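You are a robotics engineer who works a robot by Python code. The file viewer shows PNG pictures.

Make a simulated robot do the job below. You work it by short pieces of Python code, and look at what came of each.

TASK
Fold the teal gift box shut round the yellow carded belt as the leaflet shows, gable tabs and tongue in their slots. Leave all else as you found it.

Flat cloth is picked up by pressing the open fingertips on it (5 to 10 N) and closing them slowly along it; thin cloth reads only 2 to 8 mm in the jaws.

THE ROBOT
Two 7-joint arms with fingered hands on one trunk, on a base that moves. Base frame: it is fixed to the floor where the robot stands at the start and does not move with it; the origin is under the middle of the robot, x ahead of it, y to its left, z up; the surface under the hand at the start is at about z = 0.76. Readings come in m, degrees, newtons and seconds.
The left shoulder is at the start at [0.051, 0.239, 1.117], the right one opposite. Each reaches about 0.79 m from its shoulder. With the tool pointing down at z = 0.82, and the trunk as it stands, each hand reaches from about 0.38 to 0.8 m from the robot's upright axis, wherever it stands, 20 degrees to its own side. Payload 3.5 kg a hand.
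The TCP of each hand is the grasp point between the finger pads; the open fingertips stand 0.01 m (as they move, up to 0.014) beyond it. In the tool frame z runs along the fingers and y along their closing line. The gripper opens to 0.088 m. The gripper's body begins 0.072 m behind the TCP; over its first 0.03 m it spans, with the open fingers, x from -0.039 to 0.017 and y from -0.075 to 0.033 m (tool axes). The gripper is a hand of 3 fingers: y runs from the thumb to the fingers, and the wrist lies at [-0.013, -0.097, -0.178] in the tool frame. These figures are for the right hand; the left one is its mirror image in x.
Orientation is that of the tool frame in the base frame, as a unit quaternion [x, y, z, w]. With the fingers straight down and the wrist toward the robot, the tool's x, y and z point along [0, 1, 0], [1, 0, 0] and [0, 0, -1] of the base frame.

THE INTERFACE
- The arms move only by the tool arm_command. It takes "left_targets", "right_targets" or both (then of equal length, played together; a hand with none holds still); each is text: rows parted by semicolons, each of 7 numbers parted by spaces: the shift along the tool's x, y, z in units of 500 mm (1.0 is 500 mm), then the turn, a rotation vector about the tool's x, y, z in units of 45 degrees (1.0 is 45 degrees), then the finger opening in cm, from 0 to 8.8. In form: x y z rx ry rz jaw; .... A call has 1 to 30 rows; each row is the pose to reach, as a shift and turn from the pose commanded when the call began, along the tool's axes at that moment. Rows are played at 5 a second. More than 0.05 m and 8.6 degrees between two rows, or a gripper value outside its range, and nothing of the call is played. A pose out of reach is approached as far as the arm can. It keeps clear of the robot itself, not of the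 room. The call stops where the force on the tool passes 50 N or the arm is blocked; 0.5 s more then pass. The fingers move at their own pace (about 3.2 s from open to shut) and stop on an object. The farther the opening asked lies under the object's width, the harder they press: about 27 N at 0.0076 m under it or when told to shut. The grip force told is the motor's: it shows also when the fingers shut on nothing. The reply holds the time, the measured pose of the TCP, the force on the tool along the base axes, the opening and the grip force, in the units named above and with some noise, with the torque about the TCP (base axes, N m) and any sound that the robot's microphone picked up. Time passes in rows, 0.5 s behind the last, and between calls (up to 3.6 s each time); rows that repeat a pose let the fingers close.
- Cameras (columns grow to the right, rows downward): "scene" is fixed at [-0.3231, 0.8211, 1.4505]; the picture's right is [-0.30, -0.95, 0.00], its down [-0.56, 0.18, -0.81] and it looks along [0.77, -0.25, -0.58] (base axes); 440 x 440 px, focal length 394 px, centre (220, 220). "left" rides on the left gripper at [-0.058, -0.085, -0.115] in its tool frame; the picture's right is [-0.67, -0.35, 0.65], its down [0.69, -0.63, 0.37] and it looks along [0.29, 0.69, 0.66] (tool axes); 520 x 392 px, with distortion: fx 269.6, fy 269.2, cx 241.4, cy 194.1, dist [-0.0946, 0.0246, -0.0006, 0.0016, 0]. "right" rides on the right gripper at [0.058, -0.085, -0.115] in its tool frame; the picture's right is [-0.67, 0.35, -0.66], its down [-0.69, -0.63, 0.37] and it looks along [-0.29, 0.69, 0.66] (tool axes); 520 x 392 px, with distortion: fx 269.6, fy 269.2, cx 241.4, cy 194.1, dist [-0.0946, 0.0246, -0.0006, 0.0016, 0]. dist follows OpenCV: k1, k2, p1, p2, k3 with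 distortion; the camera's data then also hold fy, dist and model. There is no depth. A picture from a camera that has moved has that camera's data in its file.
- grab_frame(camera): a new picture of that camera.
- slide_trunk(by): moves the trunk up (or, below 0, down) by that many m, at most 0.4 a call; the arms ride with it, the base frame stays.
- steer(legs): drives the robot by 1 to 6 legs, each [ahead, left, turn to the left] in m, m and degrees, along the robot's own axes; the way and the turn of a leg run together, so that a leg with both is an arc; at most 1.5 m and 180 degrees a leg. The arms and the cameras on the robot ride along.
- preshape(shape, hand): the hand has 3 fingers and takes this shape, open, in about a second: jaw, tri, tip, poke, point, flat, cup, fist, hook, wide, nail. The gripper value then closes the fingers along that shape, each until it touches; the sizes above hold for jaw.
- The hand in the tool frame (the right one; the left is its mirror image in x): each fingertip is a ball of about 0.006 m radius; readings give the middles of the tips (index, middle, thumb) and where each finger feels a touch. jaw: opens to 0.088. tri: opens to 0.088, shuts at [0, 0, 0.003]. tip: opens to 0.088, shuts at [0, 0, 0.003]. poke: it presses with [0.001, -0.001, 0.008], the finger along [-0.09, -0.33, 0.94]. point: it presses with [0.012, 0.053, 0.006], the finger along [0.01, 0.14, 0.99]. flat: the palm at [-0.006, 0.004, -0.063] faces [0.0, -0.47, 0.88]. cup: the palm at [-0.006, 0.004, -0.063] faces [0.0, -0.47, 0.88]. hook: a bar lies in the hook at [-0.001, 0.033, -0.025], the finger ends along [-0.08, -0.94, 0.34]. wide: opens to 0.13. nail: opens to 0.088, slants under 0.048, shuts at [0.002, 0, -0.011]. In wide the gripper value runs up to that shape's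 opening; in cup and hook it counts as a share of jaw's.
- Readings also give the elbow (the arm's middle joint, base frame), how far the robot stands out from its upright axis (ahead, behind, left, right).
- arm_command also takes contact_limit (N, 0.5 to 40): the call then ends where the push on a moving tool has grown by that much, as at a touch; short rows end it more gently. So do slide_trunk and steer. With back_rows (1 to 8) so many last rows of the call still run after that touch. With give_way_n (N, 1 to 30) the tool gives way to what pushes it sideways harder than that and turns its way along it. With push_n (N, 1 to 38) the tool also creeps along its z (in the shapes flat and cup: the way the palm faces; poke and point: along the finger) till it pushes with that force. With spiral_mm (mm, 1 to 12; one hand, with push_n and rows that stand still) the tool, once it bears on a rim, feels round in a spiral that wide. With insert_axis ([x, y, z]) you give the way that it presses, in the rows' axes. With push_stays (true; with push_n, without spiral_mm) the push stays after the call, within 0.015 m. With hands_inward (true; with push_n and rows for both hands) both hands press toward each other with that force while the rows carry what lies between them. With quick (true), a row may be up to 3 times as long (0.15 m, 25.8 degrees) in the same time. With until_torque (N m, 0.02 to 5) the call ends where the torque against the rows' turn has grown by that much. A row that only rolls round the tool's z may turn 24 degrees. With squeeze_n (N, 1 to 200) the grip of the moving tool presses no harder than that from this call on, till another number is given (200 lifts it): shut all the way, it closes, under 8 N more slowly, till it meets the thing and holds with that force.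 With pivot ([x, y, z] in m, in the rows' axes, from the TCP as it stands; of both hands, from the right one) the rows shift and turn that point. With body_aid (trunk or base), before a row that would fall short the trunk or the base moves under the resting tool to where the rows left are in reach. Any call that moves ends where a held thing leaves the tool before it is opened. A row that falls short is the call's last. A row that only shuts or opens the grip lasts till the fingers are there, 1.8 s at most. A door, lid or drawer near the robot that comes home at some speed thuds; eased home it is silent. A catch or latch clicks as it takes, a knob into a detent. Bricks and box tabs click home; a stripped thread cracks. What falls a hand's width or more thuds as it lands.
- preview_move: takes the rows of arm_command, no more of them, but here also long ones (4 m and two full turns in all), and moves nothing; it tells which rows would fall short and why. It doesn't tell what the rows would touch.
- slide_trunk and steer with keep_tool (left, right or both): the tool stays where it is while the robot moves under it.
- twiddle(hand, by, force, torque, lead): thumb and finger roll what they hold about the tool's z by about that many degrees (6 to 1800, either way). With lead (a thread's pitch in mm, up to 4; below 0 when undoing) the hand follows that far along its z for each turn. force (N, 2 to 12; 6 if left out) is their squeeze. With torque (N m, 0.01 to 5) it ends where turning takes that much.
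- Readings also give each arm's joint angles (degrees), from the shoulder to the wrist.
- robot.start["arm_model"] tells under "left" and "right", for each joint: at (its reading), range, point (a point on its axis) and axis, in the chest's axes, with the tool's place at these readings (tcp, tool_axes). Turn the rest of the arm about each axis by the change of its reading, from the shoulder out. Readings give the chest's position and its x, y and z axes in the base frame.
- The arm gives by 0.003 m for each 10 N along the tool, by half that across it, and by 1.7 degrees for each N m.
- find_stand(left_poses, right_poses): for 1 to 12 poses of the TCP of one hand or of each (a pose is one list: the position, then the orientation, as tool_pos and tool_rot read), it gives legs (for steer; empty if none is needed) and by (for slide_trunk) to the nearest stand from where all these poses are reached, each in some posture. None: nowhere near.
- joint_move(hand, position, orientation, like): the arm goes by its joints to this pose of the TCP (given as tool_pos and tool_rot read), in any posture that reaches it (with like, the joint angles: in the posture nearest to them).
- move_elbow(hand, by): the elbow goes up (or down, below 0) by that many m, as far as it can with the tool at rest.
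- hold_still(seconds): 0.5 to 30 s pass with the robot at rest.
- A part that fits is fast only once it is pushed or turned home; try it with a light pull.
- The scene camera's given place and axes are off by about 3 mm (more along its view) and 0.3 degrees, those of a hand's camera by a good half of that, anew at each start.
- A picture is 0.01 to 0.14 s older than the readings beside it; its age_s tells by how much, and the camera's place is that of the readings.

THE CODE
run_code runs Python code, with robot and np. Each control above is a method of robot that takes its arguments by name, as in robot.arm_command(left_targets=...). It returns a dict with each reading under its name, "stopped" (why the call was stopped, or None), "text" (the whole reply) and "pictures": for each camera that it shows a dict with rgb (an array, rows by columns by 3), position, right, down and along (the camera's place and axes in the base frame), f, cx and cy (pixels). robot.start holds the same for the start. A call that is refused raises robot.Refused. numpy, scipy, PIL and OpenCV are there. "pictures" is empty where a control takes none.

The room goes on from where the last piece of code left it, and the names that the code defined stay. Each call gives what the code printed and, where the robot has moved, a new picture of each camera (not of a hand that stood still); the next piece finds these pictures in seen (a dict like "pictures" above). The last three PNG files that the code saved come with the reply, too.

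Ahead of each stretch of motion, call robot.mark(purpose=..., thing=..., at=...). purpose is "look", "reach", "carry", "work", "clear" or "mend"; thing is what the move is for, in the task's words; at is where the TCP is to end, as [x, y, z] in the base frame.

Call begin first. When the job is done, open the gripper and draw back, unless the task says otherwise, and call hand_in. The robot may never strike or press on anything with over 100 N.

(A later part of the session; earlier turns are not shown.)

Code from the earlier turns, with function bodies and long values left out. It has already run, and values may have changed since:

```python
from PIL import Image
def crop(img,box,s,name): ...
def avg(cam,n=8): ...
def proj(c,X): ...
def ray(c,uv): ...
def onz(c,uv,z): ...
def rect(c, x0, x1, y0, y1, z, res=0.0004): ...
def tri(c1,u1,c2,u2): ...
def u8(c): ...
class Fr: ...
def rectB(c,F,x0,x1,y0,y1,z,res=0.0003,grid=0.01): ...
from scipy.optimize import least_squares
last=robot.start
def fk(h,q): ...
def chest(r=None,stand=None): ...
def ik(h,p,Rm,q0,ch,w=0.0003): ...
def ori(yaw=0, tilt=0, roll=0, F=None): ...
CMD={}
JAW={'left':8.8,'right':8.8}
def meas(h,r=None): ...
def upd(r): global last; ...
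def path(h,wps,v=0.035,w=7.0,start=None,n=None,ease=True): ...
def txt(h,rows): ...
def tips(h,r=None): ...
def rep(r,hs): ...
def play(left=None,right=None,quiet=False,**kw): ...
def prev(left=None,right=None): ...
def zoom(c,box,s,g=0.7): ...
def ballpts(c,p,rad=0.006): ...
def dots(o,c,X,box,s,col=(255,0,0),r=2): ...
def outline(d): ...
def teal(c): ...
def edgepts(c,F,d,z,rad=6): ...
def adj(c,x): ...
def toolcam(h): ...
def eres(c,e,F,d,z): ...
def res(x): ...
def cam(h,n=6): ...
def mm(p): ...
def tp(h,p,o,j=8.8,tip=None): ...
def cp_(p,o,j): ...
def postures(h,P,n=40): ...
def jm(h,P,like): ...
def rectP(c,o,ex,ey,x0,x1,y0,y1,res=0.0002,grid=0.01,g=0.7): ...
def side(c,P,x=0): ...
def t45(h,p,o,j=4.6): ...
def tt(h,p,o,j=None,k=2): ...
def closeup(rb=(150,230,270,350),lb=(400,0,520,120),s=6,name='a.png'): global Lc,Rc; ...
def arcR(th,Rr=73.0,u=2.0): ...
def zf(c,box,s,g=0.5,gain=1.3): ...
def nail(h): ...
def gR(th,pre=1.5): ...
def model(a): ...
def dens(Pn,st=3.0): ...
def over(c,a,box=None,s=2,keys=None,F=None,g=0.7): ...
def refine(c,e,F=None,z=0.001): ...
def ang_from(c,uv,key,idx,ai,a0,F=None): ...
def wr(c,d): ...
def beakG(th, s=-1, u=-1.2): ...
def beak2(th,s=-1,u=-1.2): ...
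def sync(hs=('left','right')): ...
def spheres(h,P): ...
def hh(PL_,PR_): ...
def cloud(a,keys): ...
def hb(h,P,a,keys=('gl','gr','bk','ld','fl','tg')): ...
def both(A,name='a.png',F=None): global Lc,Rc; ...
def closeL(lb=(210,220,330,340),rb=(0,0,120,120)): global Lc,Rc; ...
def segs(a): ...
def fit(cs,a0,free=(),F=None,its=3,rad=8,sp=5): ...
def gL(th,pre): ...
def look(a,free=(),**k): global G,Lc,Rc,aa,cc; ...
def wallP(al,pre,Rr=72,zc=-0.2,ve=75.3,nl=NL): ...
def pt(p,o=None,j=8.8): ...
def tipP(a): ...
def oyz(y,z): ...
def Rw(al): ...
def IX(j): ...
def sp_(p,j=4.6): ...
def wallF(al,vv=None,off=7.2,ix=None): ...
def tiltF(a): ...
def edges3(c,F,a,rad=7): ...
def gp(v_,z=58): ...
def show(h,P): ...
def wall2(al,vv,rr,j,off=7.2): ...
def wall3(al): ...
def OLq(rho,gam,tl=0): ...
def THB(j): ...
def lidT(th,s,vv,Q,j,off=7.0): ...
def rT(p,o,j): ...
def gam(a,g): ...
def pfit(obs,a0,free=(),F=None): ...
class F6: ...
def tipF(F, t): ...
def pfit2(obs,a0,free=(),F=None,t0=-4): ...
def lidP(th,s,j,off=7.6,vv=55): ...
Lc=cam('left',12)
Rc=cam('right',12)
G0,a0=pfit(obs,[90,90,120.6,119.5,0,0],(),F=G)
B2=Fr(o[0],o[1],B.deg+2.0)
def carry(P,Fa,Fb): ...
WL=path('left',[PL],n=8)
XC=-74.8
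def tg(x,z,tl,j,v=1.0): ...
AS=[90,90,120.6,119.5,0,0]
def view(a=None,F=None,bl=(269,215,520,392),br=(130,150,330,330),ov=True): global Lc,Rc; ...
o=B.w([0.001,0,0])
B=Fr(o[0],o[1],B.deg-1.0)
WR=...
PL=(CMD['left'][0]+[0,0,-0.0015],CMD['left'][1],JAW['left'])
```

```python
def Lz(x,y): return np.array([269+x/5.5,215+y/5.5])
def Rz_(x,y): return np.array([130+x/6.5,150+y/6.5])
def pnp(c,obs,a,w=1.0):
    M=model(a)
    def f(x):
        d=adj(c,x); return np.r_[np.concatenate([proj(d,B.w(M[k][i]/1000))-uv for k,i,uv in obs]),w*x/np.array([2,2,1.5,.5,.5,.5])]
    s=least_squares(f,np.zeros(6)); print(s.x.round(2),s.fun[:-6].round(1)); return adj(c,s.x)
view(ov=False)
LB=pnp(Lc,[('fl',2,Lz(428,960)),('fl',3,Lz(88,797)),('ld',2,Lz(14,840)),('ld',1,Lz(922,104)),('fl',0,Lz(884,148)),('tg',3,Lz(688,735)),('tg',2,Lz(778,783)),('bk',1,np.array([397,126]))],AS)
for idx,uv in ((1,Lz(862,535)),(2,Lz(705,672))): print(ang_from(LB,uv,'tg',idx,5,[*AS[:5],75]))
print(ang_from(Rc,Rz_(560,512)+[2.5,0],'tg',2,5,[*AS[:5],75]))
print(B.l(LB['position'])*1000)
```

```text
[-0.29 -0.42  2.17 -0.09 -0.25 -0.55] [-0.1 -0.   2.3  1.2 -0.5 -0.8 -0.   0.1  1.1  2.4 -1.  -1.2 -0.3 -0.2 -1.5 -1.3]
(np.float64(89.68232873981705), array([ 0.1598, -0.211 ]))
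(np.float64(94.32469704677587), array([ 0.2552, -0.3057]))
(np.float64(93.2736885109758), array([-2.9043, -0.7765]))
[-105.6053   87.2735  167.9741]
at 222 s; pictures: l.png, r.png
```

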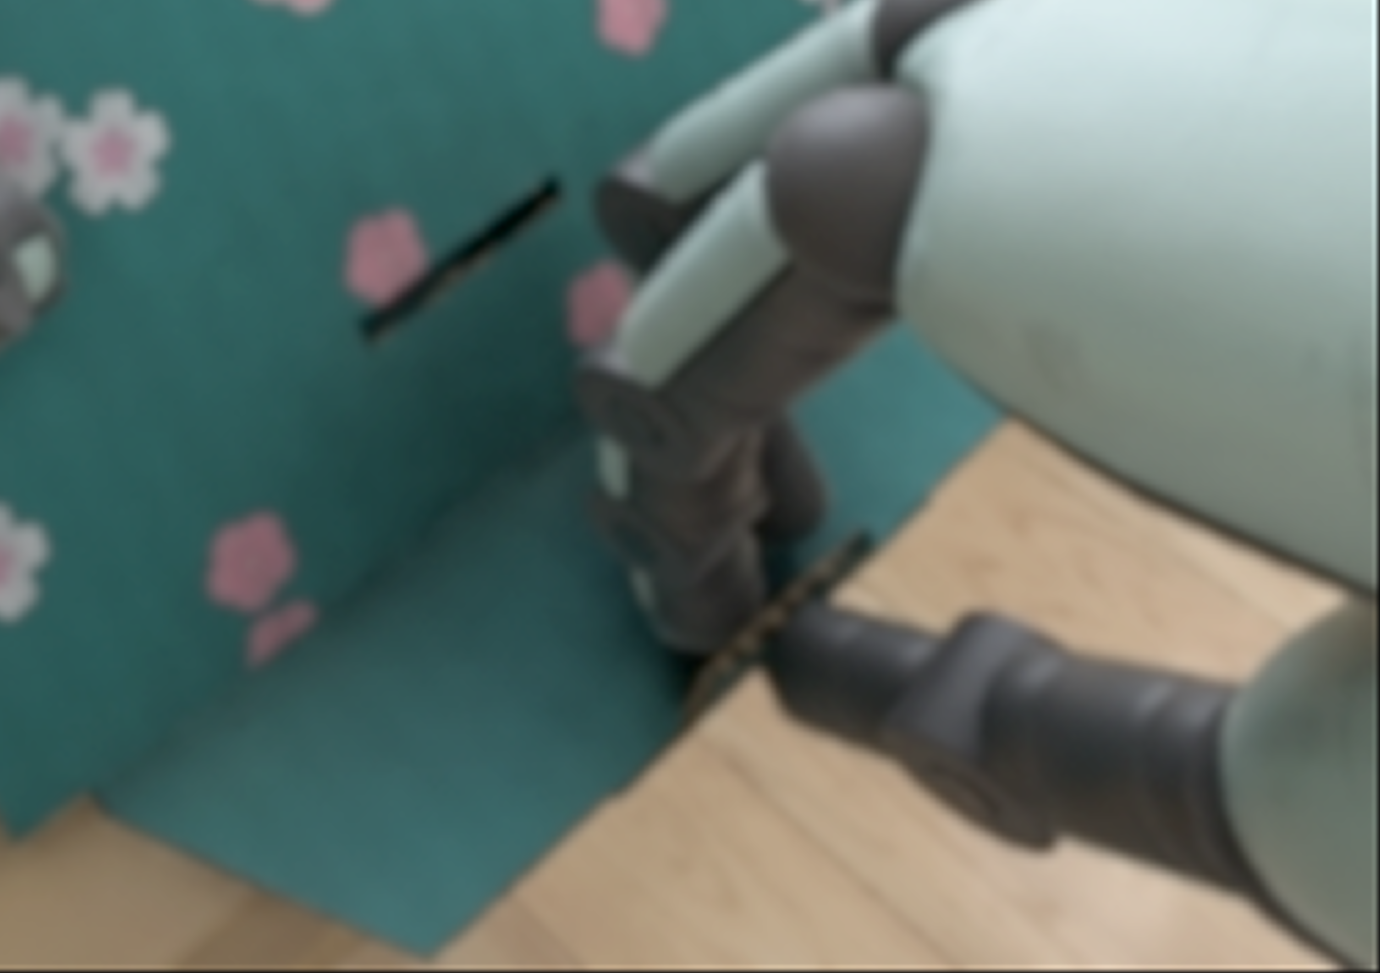

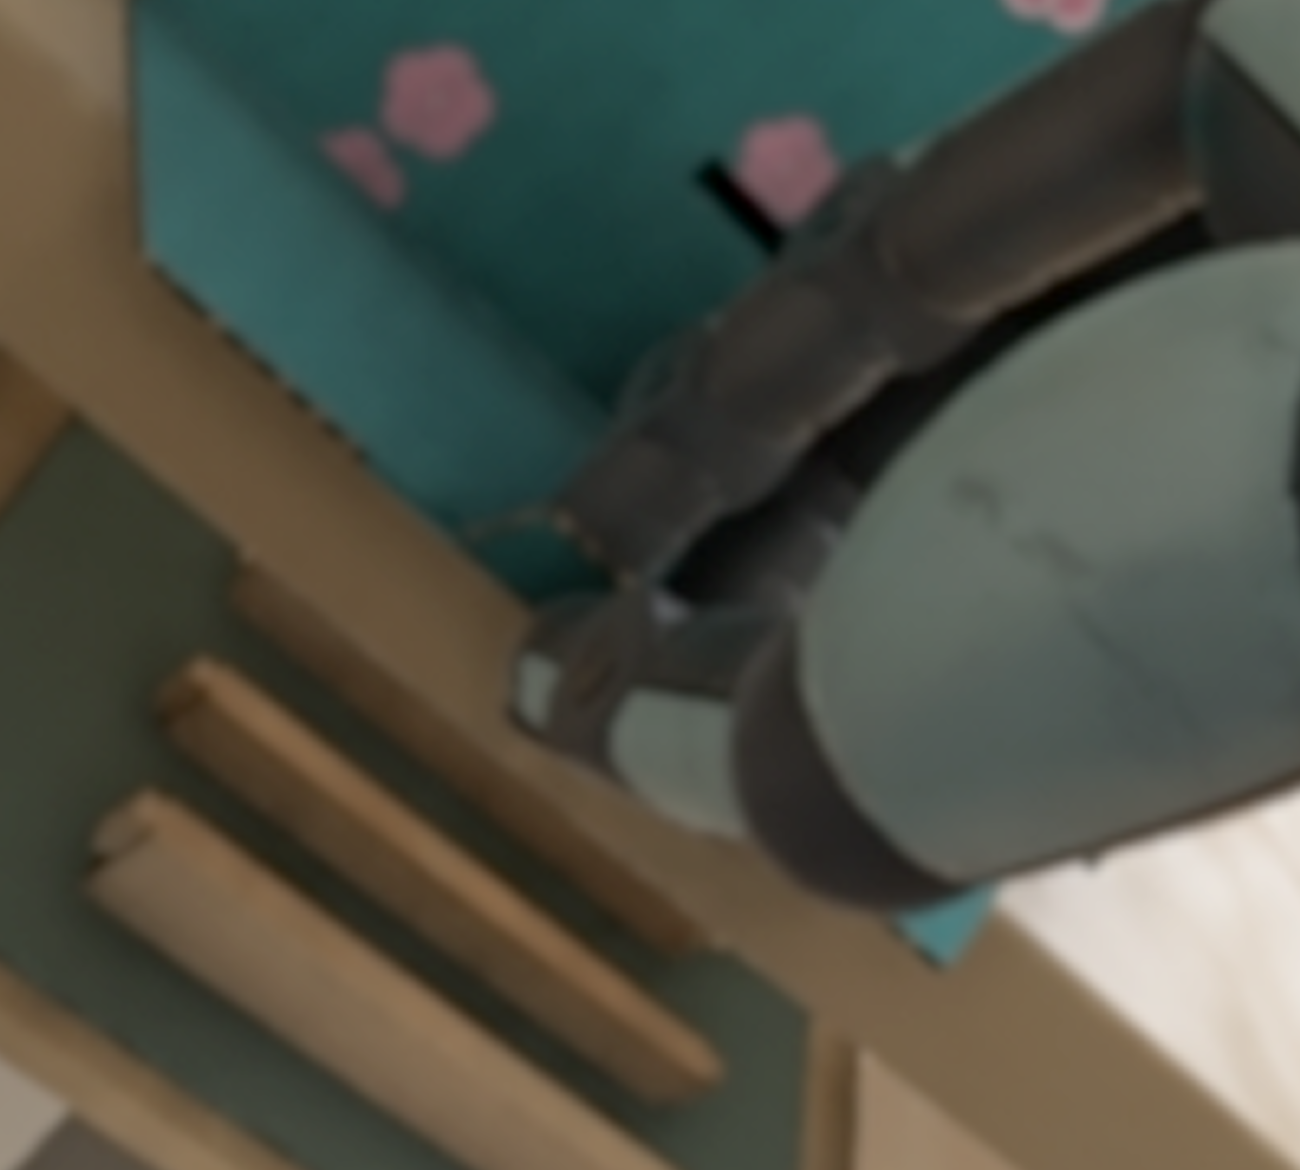

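```python
XC=-75.6
WR=[tg(-11.3,4.3,16,1.2),tg(-11,5.6,11,1.2),tg(-10.5,7.3,6,1.2),tg(-9.6,9,2,1.2),tg(-8,10.1,0,1.2),tg(-6,10.4,0.5,1.2),tg(-4,10.5,3,1.2),tg(-2.5,10.6,6,1.2)]
print([(hh(PL,P)[0],hb('right',P,AS,keys=('ld',))['ld']) for P in WR])
robot.mark(purpose='work',thing='tongue of the teal gift box',at=WR[-1][0].tolist())
r=play(right=WR,contact_limit=9)
view(ov=False)
```

```text
[(43, (15, 30)), (41, (14, 31)), (38, (12, 32)), (34, (10, 32)), (27, (8, 18)), (27, (7, 36)), (31, (7, 14)), (34, (7, 32))]
t 223.9 stopped: None
  right tcp [-66.5   1.5  13.7] F [-0.9 -0.3  0.1] w 0.0119 g 0.1 tips [[-53.8, 6.1, 10.7], [-55.1, -6.9, 12.1], [-79.2, 2.2, 10.9]]
   > left_touch: [[-0.0054, 0.0136, 0.0047], [0.0096, 0.0152, 0.005], [0.0003, -0.0134, 0.005]]
   > right_touch: [-, -, [0.0001, -0.0086, 0.0049]]
   > right joints allow a turn about the tool's z of: [30.0, -110.0]
at 224 s; pictures: scene, right, l.png, r.png
```

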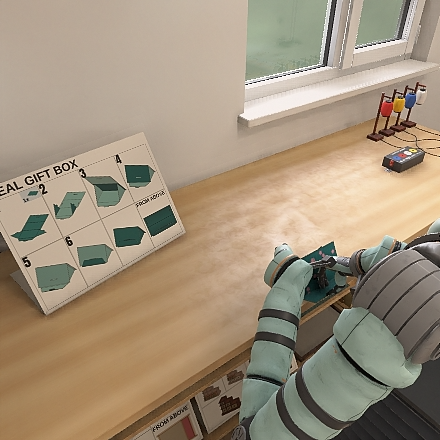

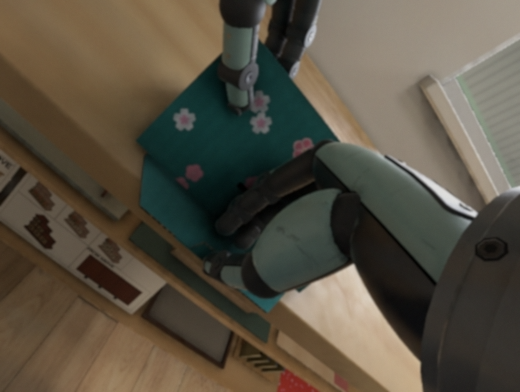

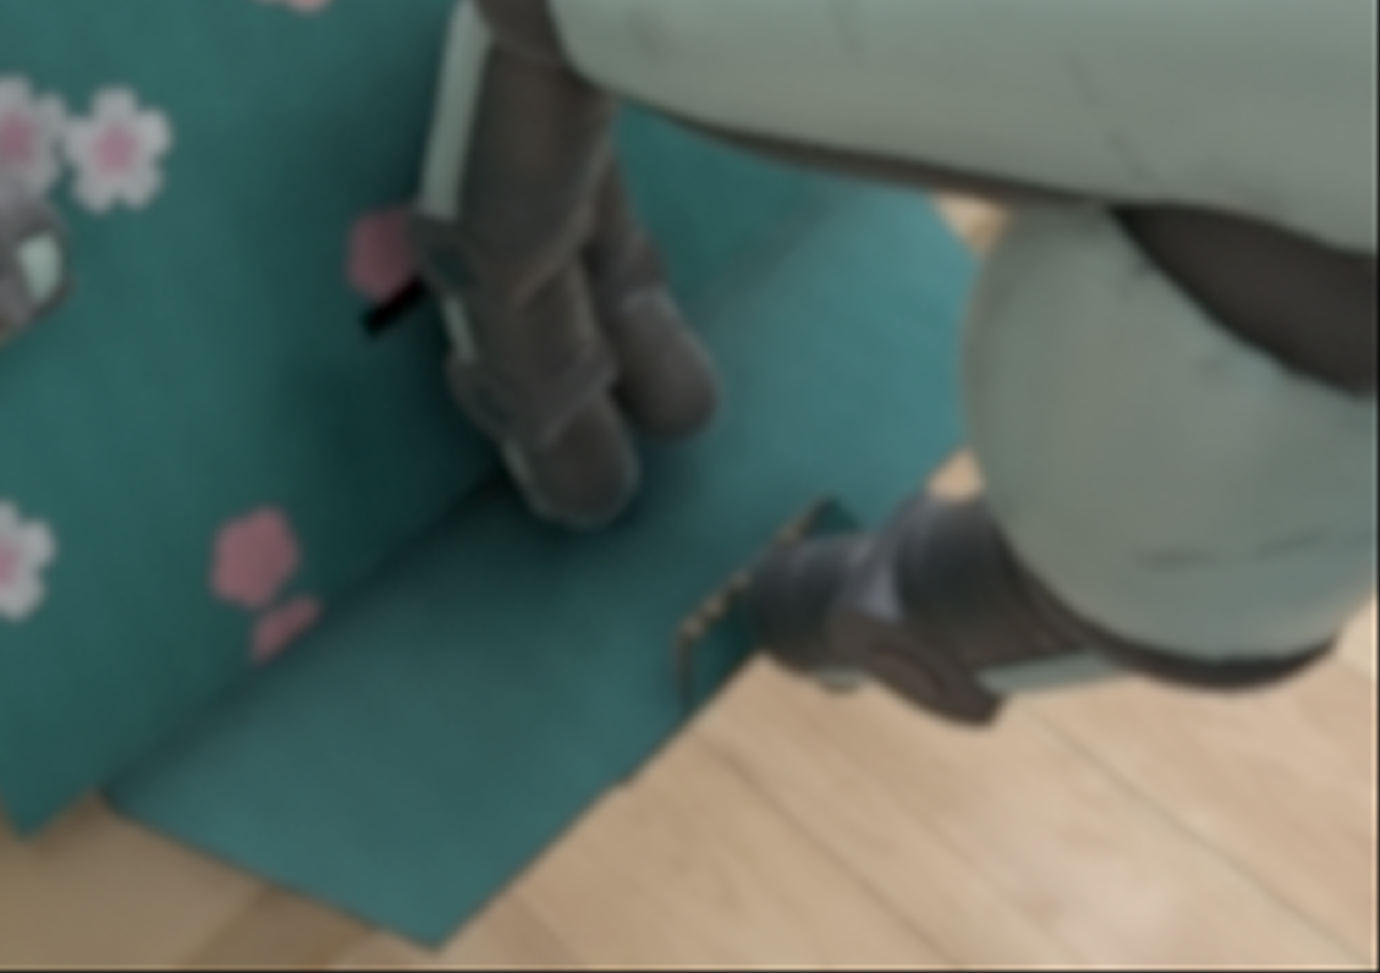

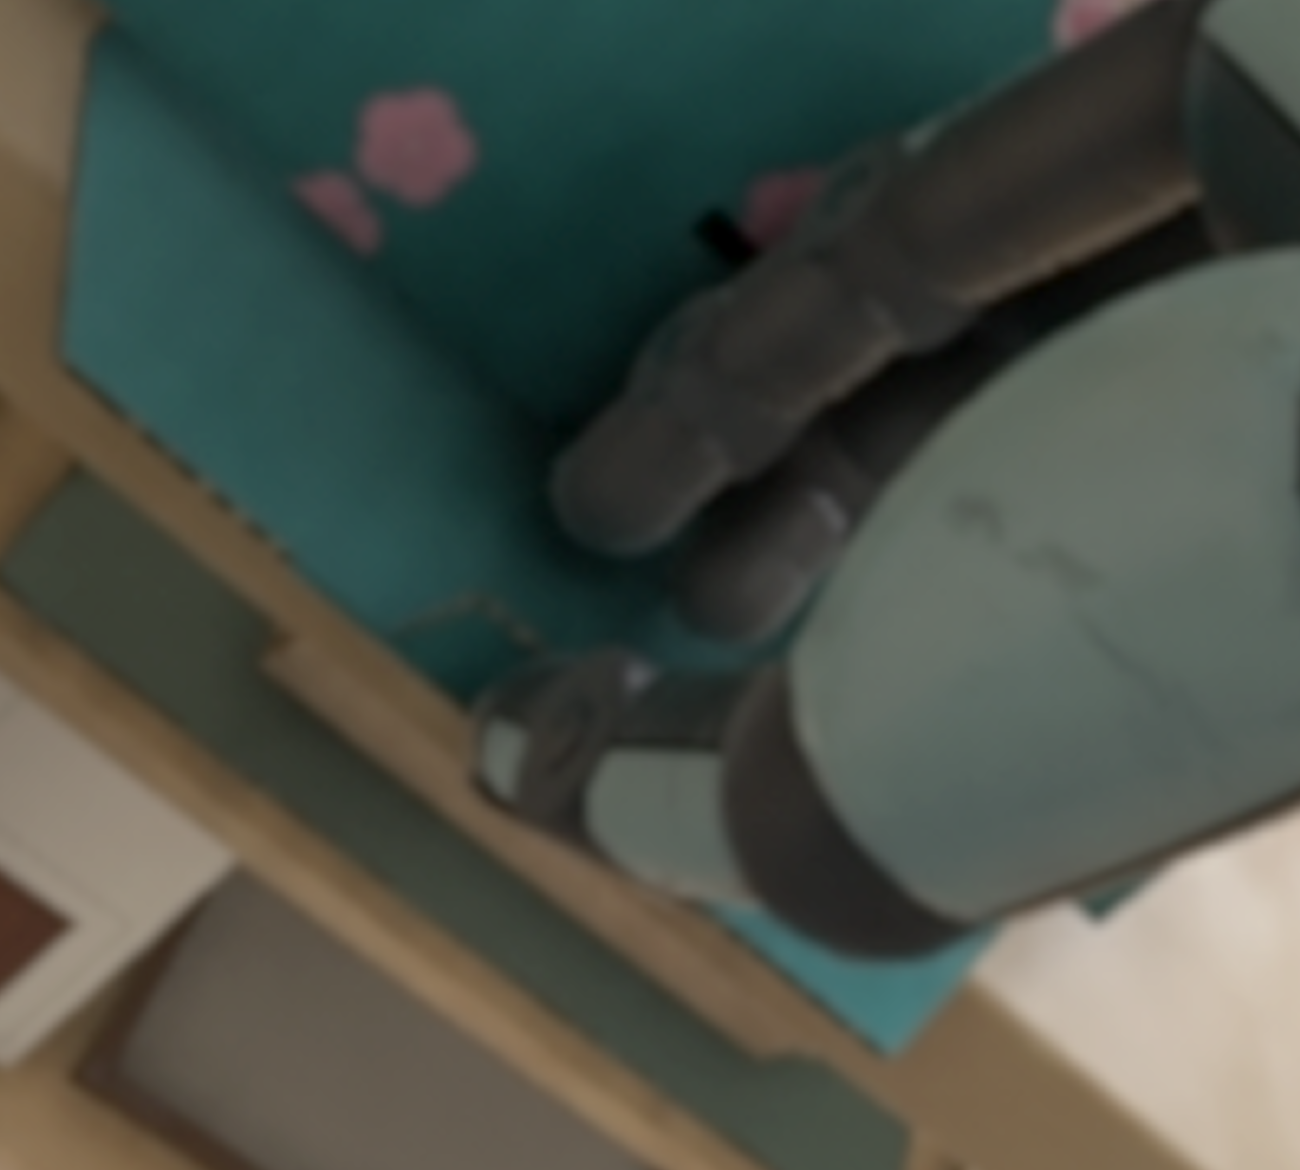

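```python
WR=[tg(-0.5,10.5,9,1.2),tg(1.3,10.5,13,1.2),tg(2.8,10.6,17,1.2),tg(4,10.8,21,1.2),tg(4.5,10.9,23,1.2)]
print([(hh(PL,P)[0],hb('right',P,AS,keys=('ld',))['ld']) for P in WR])
robot.mark(purpose='work',thing='tongue of the teal gift box',at=WR[-1][0].tolist())
r=play(right=WR,contact_limit=6)
view(ov=False)
```

```text
[(34, (7, 31)), (35, (6, 12)), (35, (6, 12)), (36, (6, 12)), (36, (6, 12))]
t 226.2 stopped: None
  right tcp [-60.4   1.   17.7] F [2.  0.5 2.3] w 0.0126 g 0.1 tips [[-47.5, 5.6, 18.6], [-49.1, -7.4, 19.5], [-69.5, 2.4, 12.3]]
   > left_touch: [[-0.0053, 0.0142, 0.0051], [0.0093, 0.015, 0.0051], [0.001, -0.0144, 0.0039]]
   > right_touch: [-, -, [0.0041, -0.0141, 0.0084]]
   > right joints allow a turn about the tool's z of: [40.0, -150.0]
at 226 s; pictures: scene, right, l.png, r.png
```

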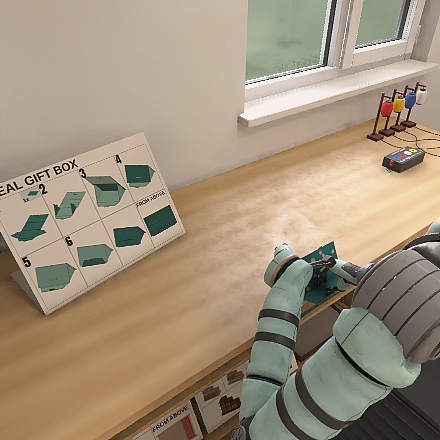

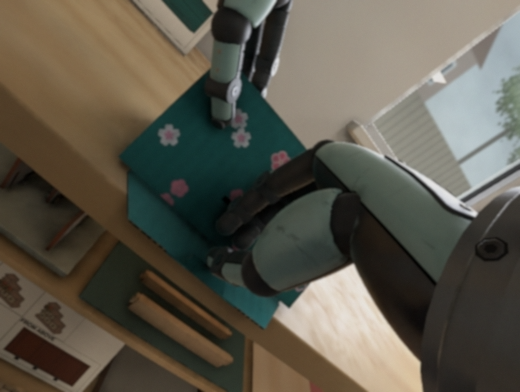

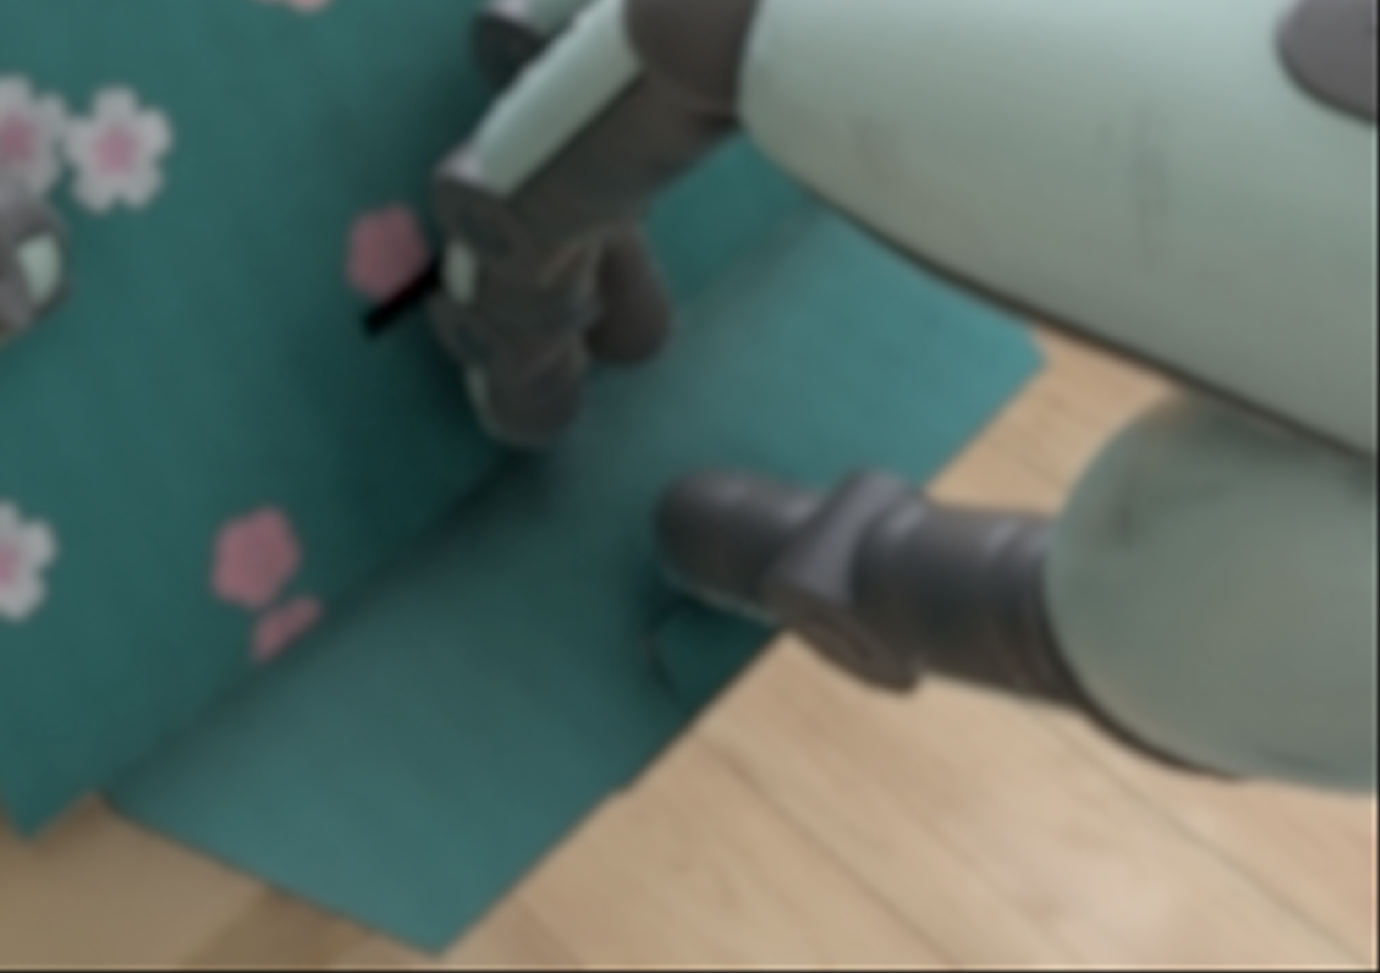

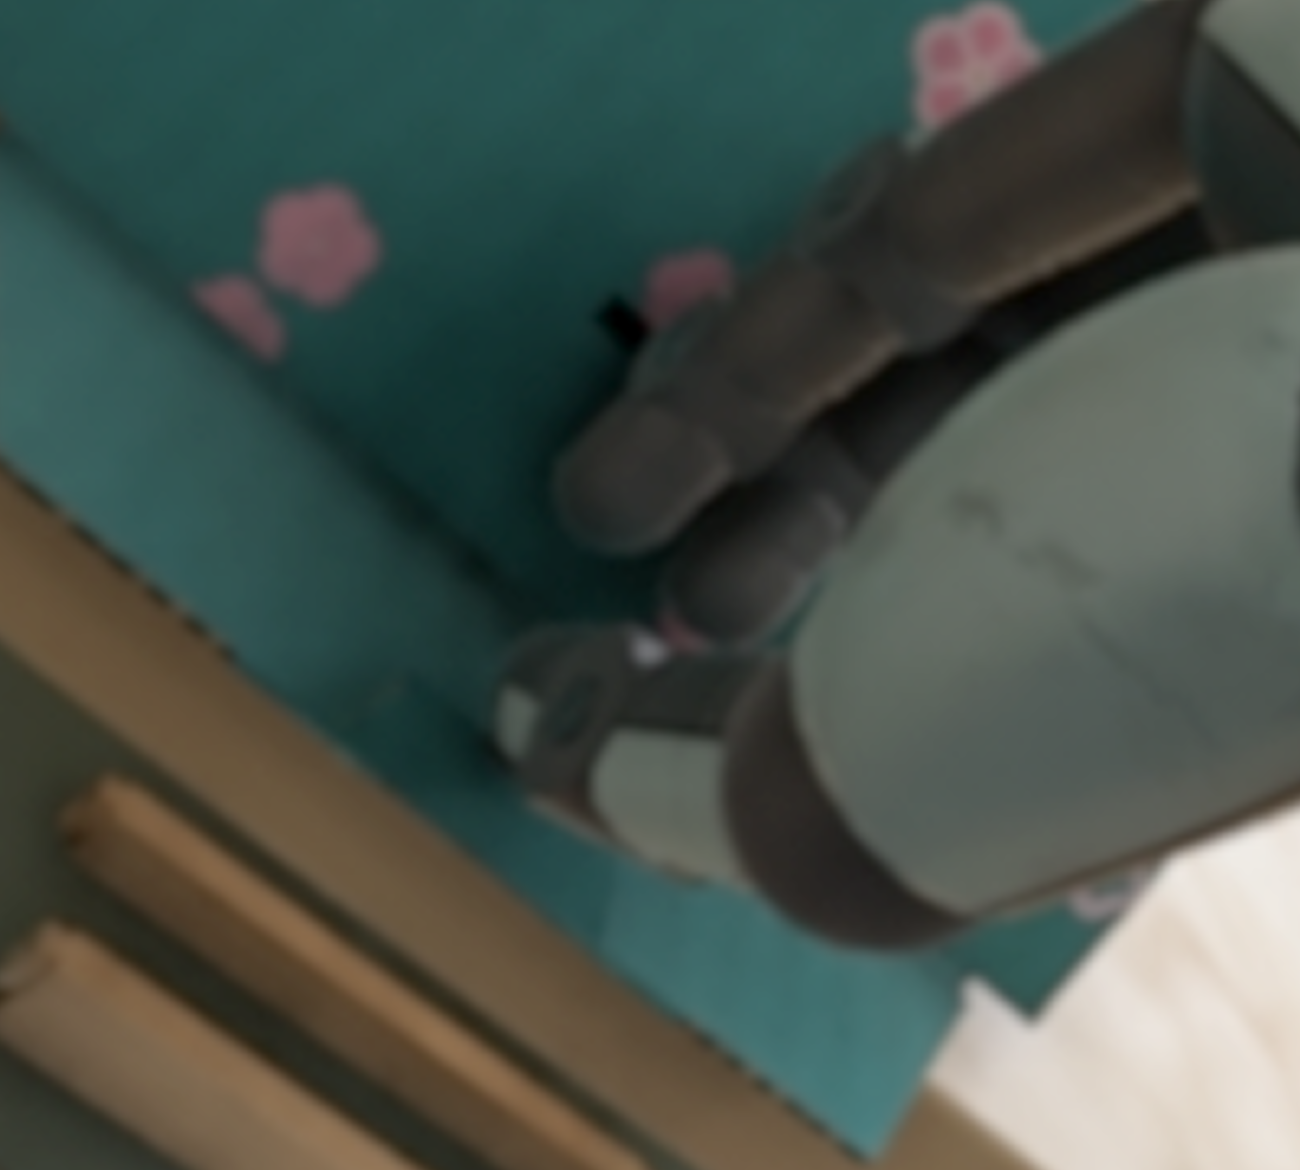

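```python
LB=pnp(Lc,[('fl',2,Lz(438,958)),('fl',3,Lz(97,793)),('ld',2,Lz(25,840)),('fl',1,Lz(1052,357)),('tg',3,Lz(694,727)),('bk',1,np.array([397,125.5]))],AS)
print(ang_from(LB,Lz(645,635),'tg',2,5,[*AS[:5],140]))
for t in (90,110,130,150,170,180): print(t,((proj(LB,B.w(model([*AS[:5],t])['tg'][2]/1000))-[269,215])*5.5).round(0),((proj(Rc,B.w(model([*AS[:5],t])['tg'][[2,3]]/1000))-[130,150])*6.5).round(0).tolist())
Image.fromarray(np.hstack([zoom(Lc,(370,300,430,360),11,0.5),zoom(Rc,(165,235,225,295),11,0.4)])).save('a.png')
p,Q=meas('right'); print(B.l(p+Q@[0.0041,-0.0141,0.0084])*1000,last['right_fingertips'])
```

```text
[-0.73 -0.11  1.54  0.02 -0.23 -0.31] [-0.2 -0.6  2.3  1.5 -0.7 -1.2  0.4  2.1 -0.7 -0.7 -1.3 -1. ]
(np.float64(157.9576885836362), array([-0.056 , -0.1645]))
90 [719. 670.] [[427.0, 675.0], [331.0, 708.0]]
110 [693. 650.] [[430.0, 655.0], [331.0, 708.0]]
130 [669. 637.] [[425.0, 644.0], [331.0, 708.0]]
150 [650. 633.] [[411.0, 644.0], [331.0, 708.0]]
170 [639. 638.] [[391.0, 653.0], [331.0, 708.0]]
180 [636. 644.] [[380.0, 661.0], [331.0, 708.0]]
[-70.1884   5.117    4.5059] [[0.0046, 0.0123, 0.0042], [-0.0084, 0.0112, 0.0027], [0.0014, -0.0105, 0.0015]]
at 226 s; pictures: a.png
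```

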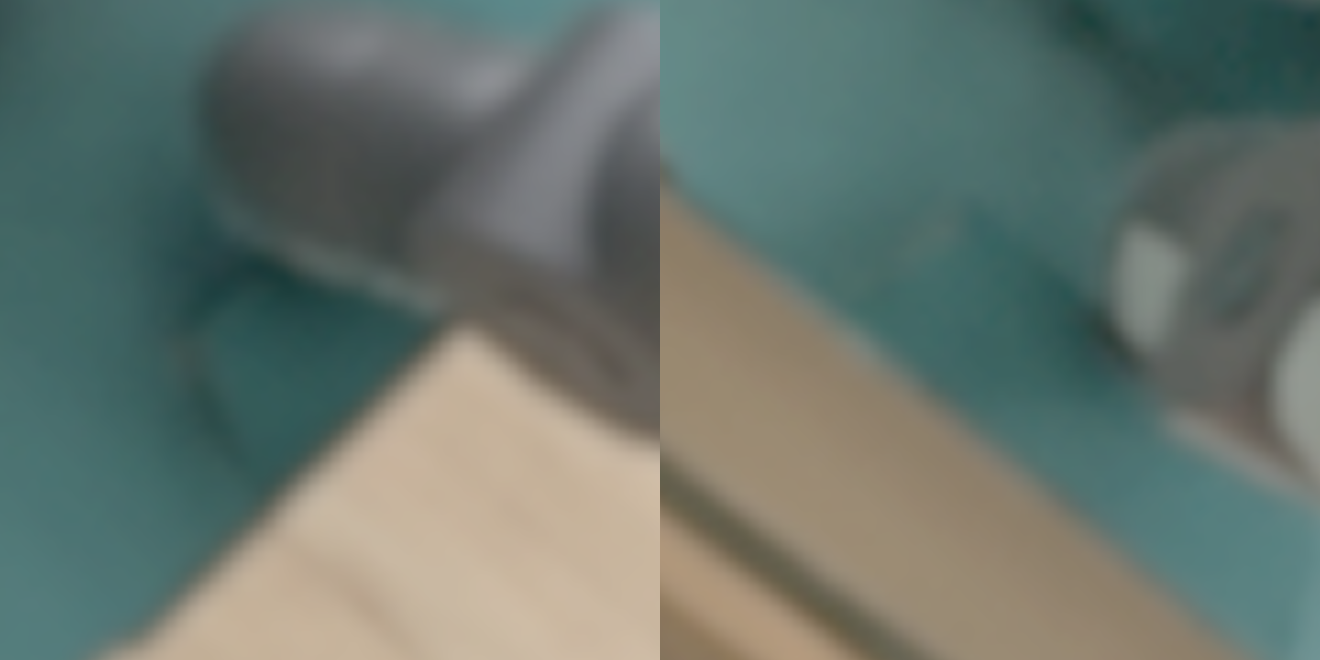

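```python
WR=[tg(4.1,10.2,23,1.2),tg(3.8,9.5,23,1.2),tg(3.6,8.9,23,1.2),tg(3.6,8.9,23,1.2),tg(3.6,8.9,23,1.2)]
robot.mark(purpose='work',thing='tongue of the teal gift box',at=WR[-1][0].tolist())
r=play(right=WR,contact_limit=5)
view(ov=False)
Image.fromarray(np.hstack([zoom(Lc,(370,300,430,360),11,0.5),zoom(Rc,(165,235,225,295),11,0.4)])).save('a.png')
```

```text
t 227.7 stopped: None
  right tcp [-60.6   1.9  16.7] F [3.8 0.5 4.5] w 0.0119 g 0.0 tips [[-47.6, 6.5, 17.6], [-49.2, -6.5, 18.5], [-71.1, 1.9, 10.6]]
   > left_mean force: [0.1, -0.33, 6.3]
   > left_touch: [[-0.0047, 0.0146, 0.0053], [0.0087, 0.015, 0.0055], [0.0007, -0.0138, 0.004]]
   > right_mean force: [3.4, 1.55, 4.03]
   > right_touch: [-, -, [0.0041, -0.0138, 0.0096]]
   > right joints allow a turn about the tool's z of: [40.0, -150.0]
at 228 s; pictures: scene, l.png, r.png, a.png
```

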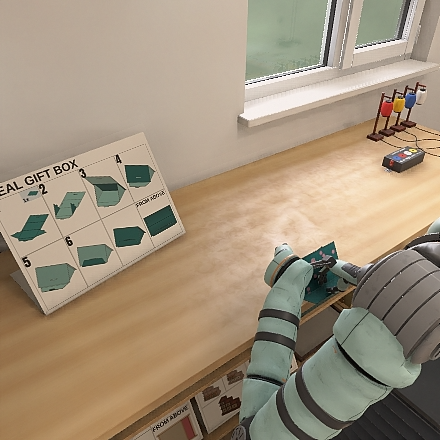

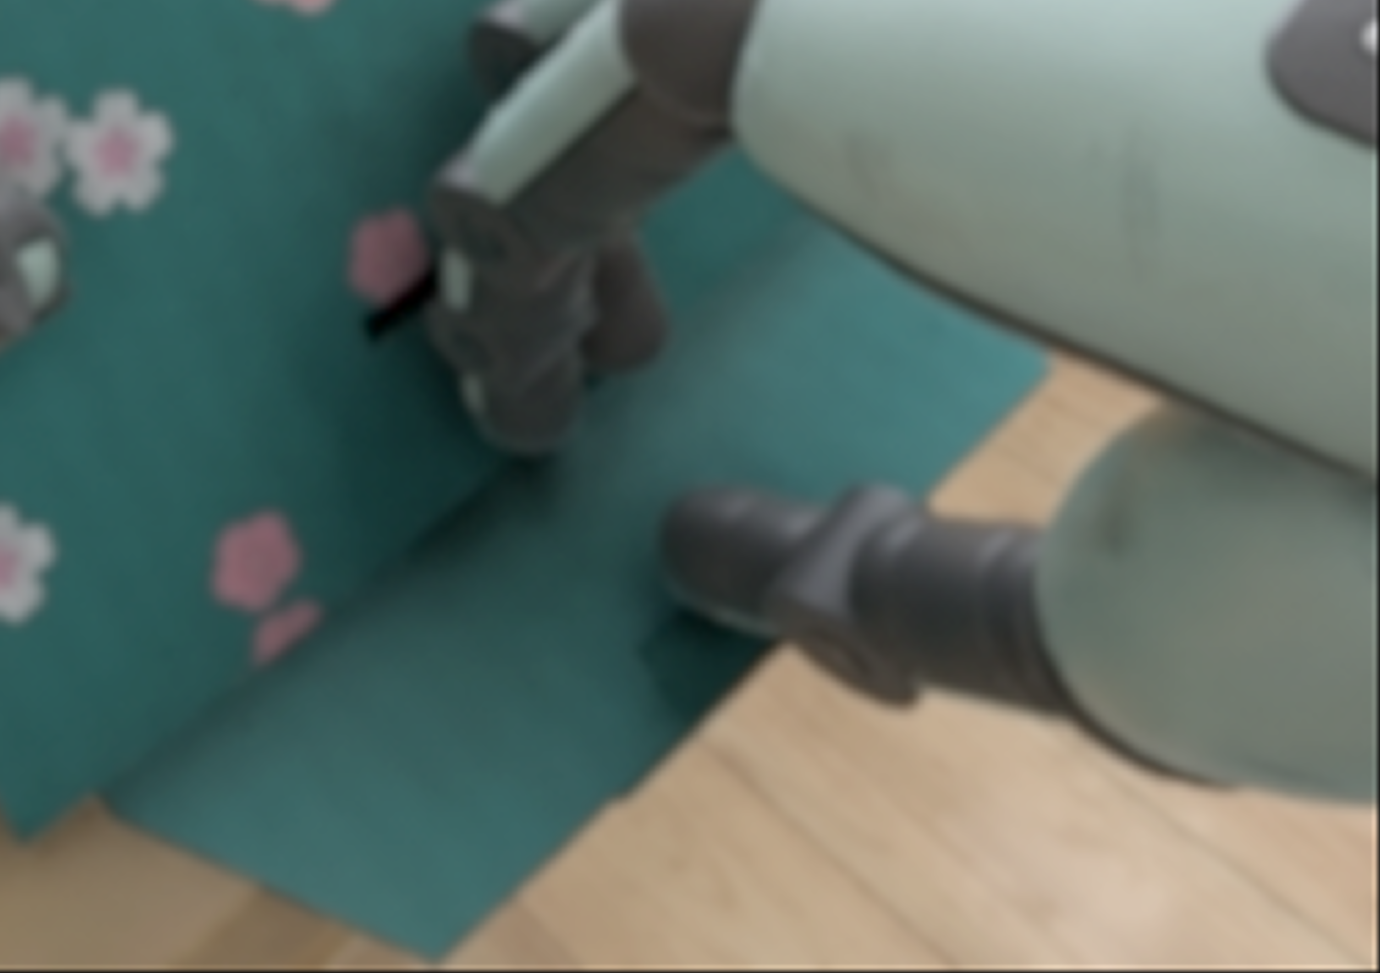

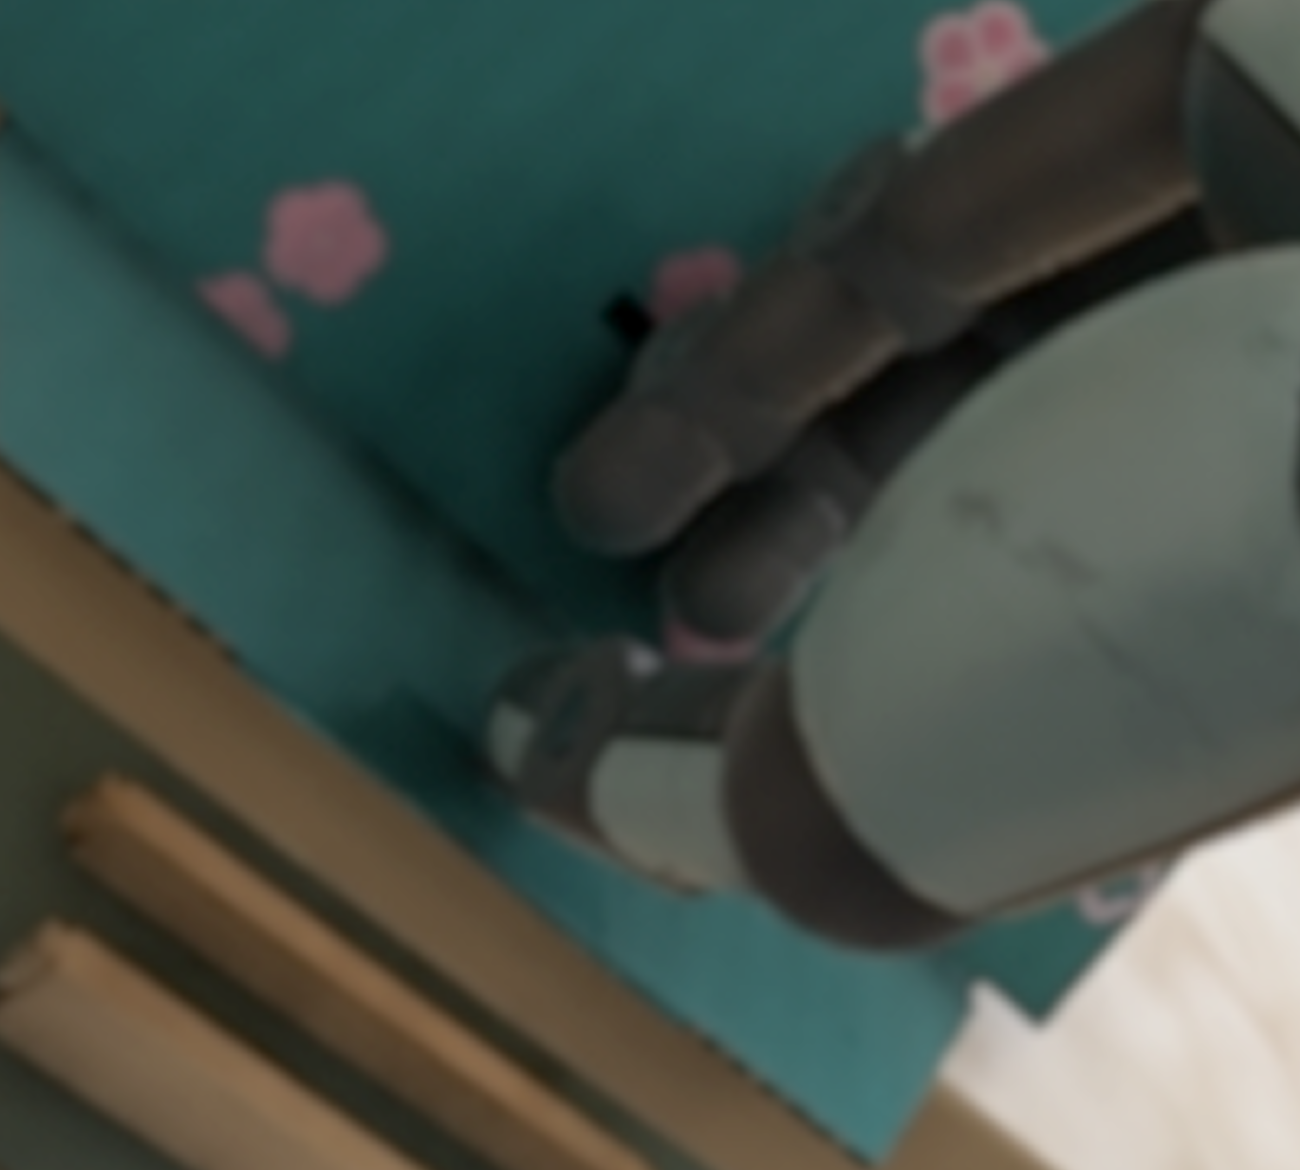

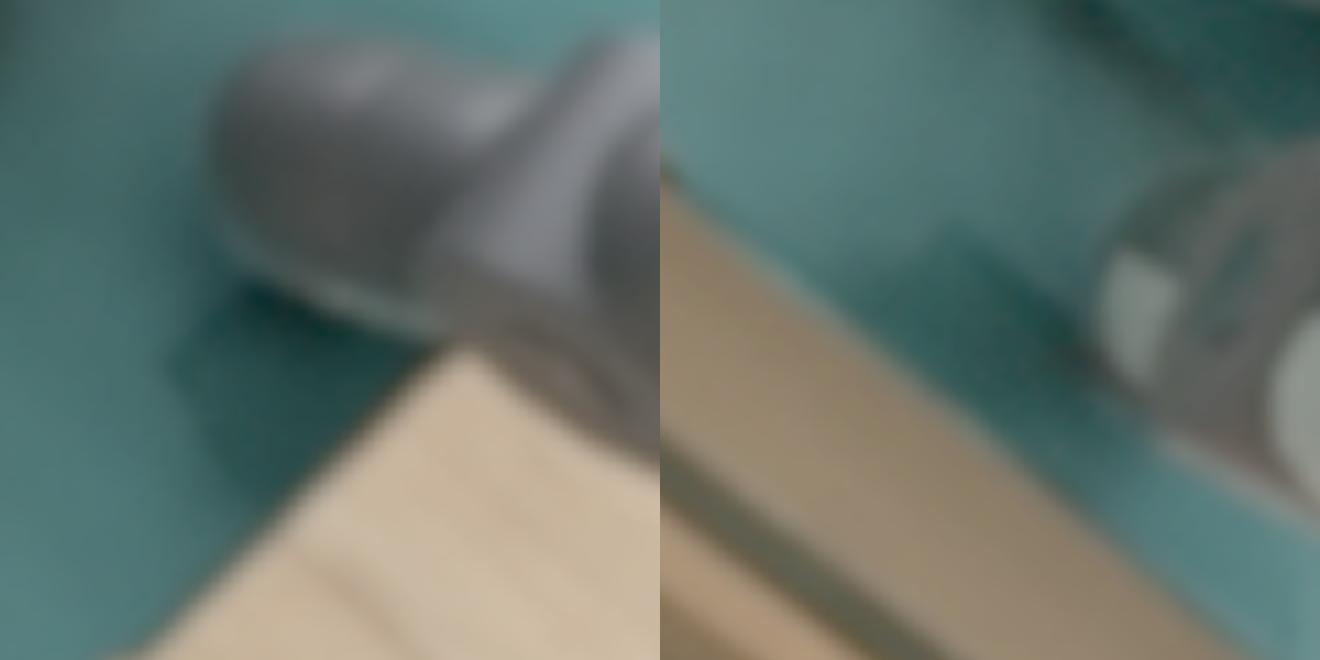

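```python
WR=[tg(3.8,10.8,23,1.2),tg(2.5,13,23,1.2),tg(-0.5,16,25,1.2),tg(-6,18.5,28,1.2),tg(-12,18.5,31,1.2),tg(-16,16,34,1.2)]
robot.mark(purpose='clear',thing='tongue of the teal gift box',at=WR[-1][0].tolist())
r=play(right=WR)
view(ov=False)
```

```text
t 229.4 stopped: None
  right tcp [-82.5   0.5  24.2] F [ 0.7  0.9 -0.3] w 0.0115 g 0.0 tips [[-69.9, 5.1, 27.6], [-71.6, -7.9, 28.1], [-91.2, 0.1, 14.0]]
   > left_touch: [[-0.0049, 0.0134, 0.0039], [0.0087, 0.0143, 0.0044], [0.0003, -0.0143, 0.0039]]
   > right joints allow a turn about the tool's z of: [50.0, -140.0]
at 229 s; pictures: scene, right, l.png, r.png
```

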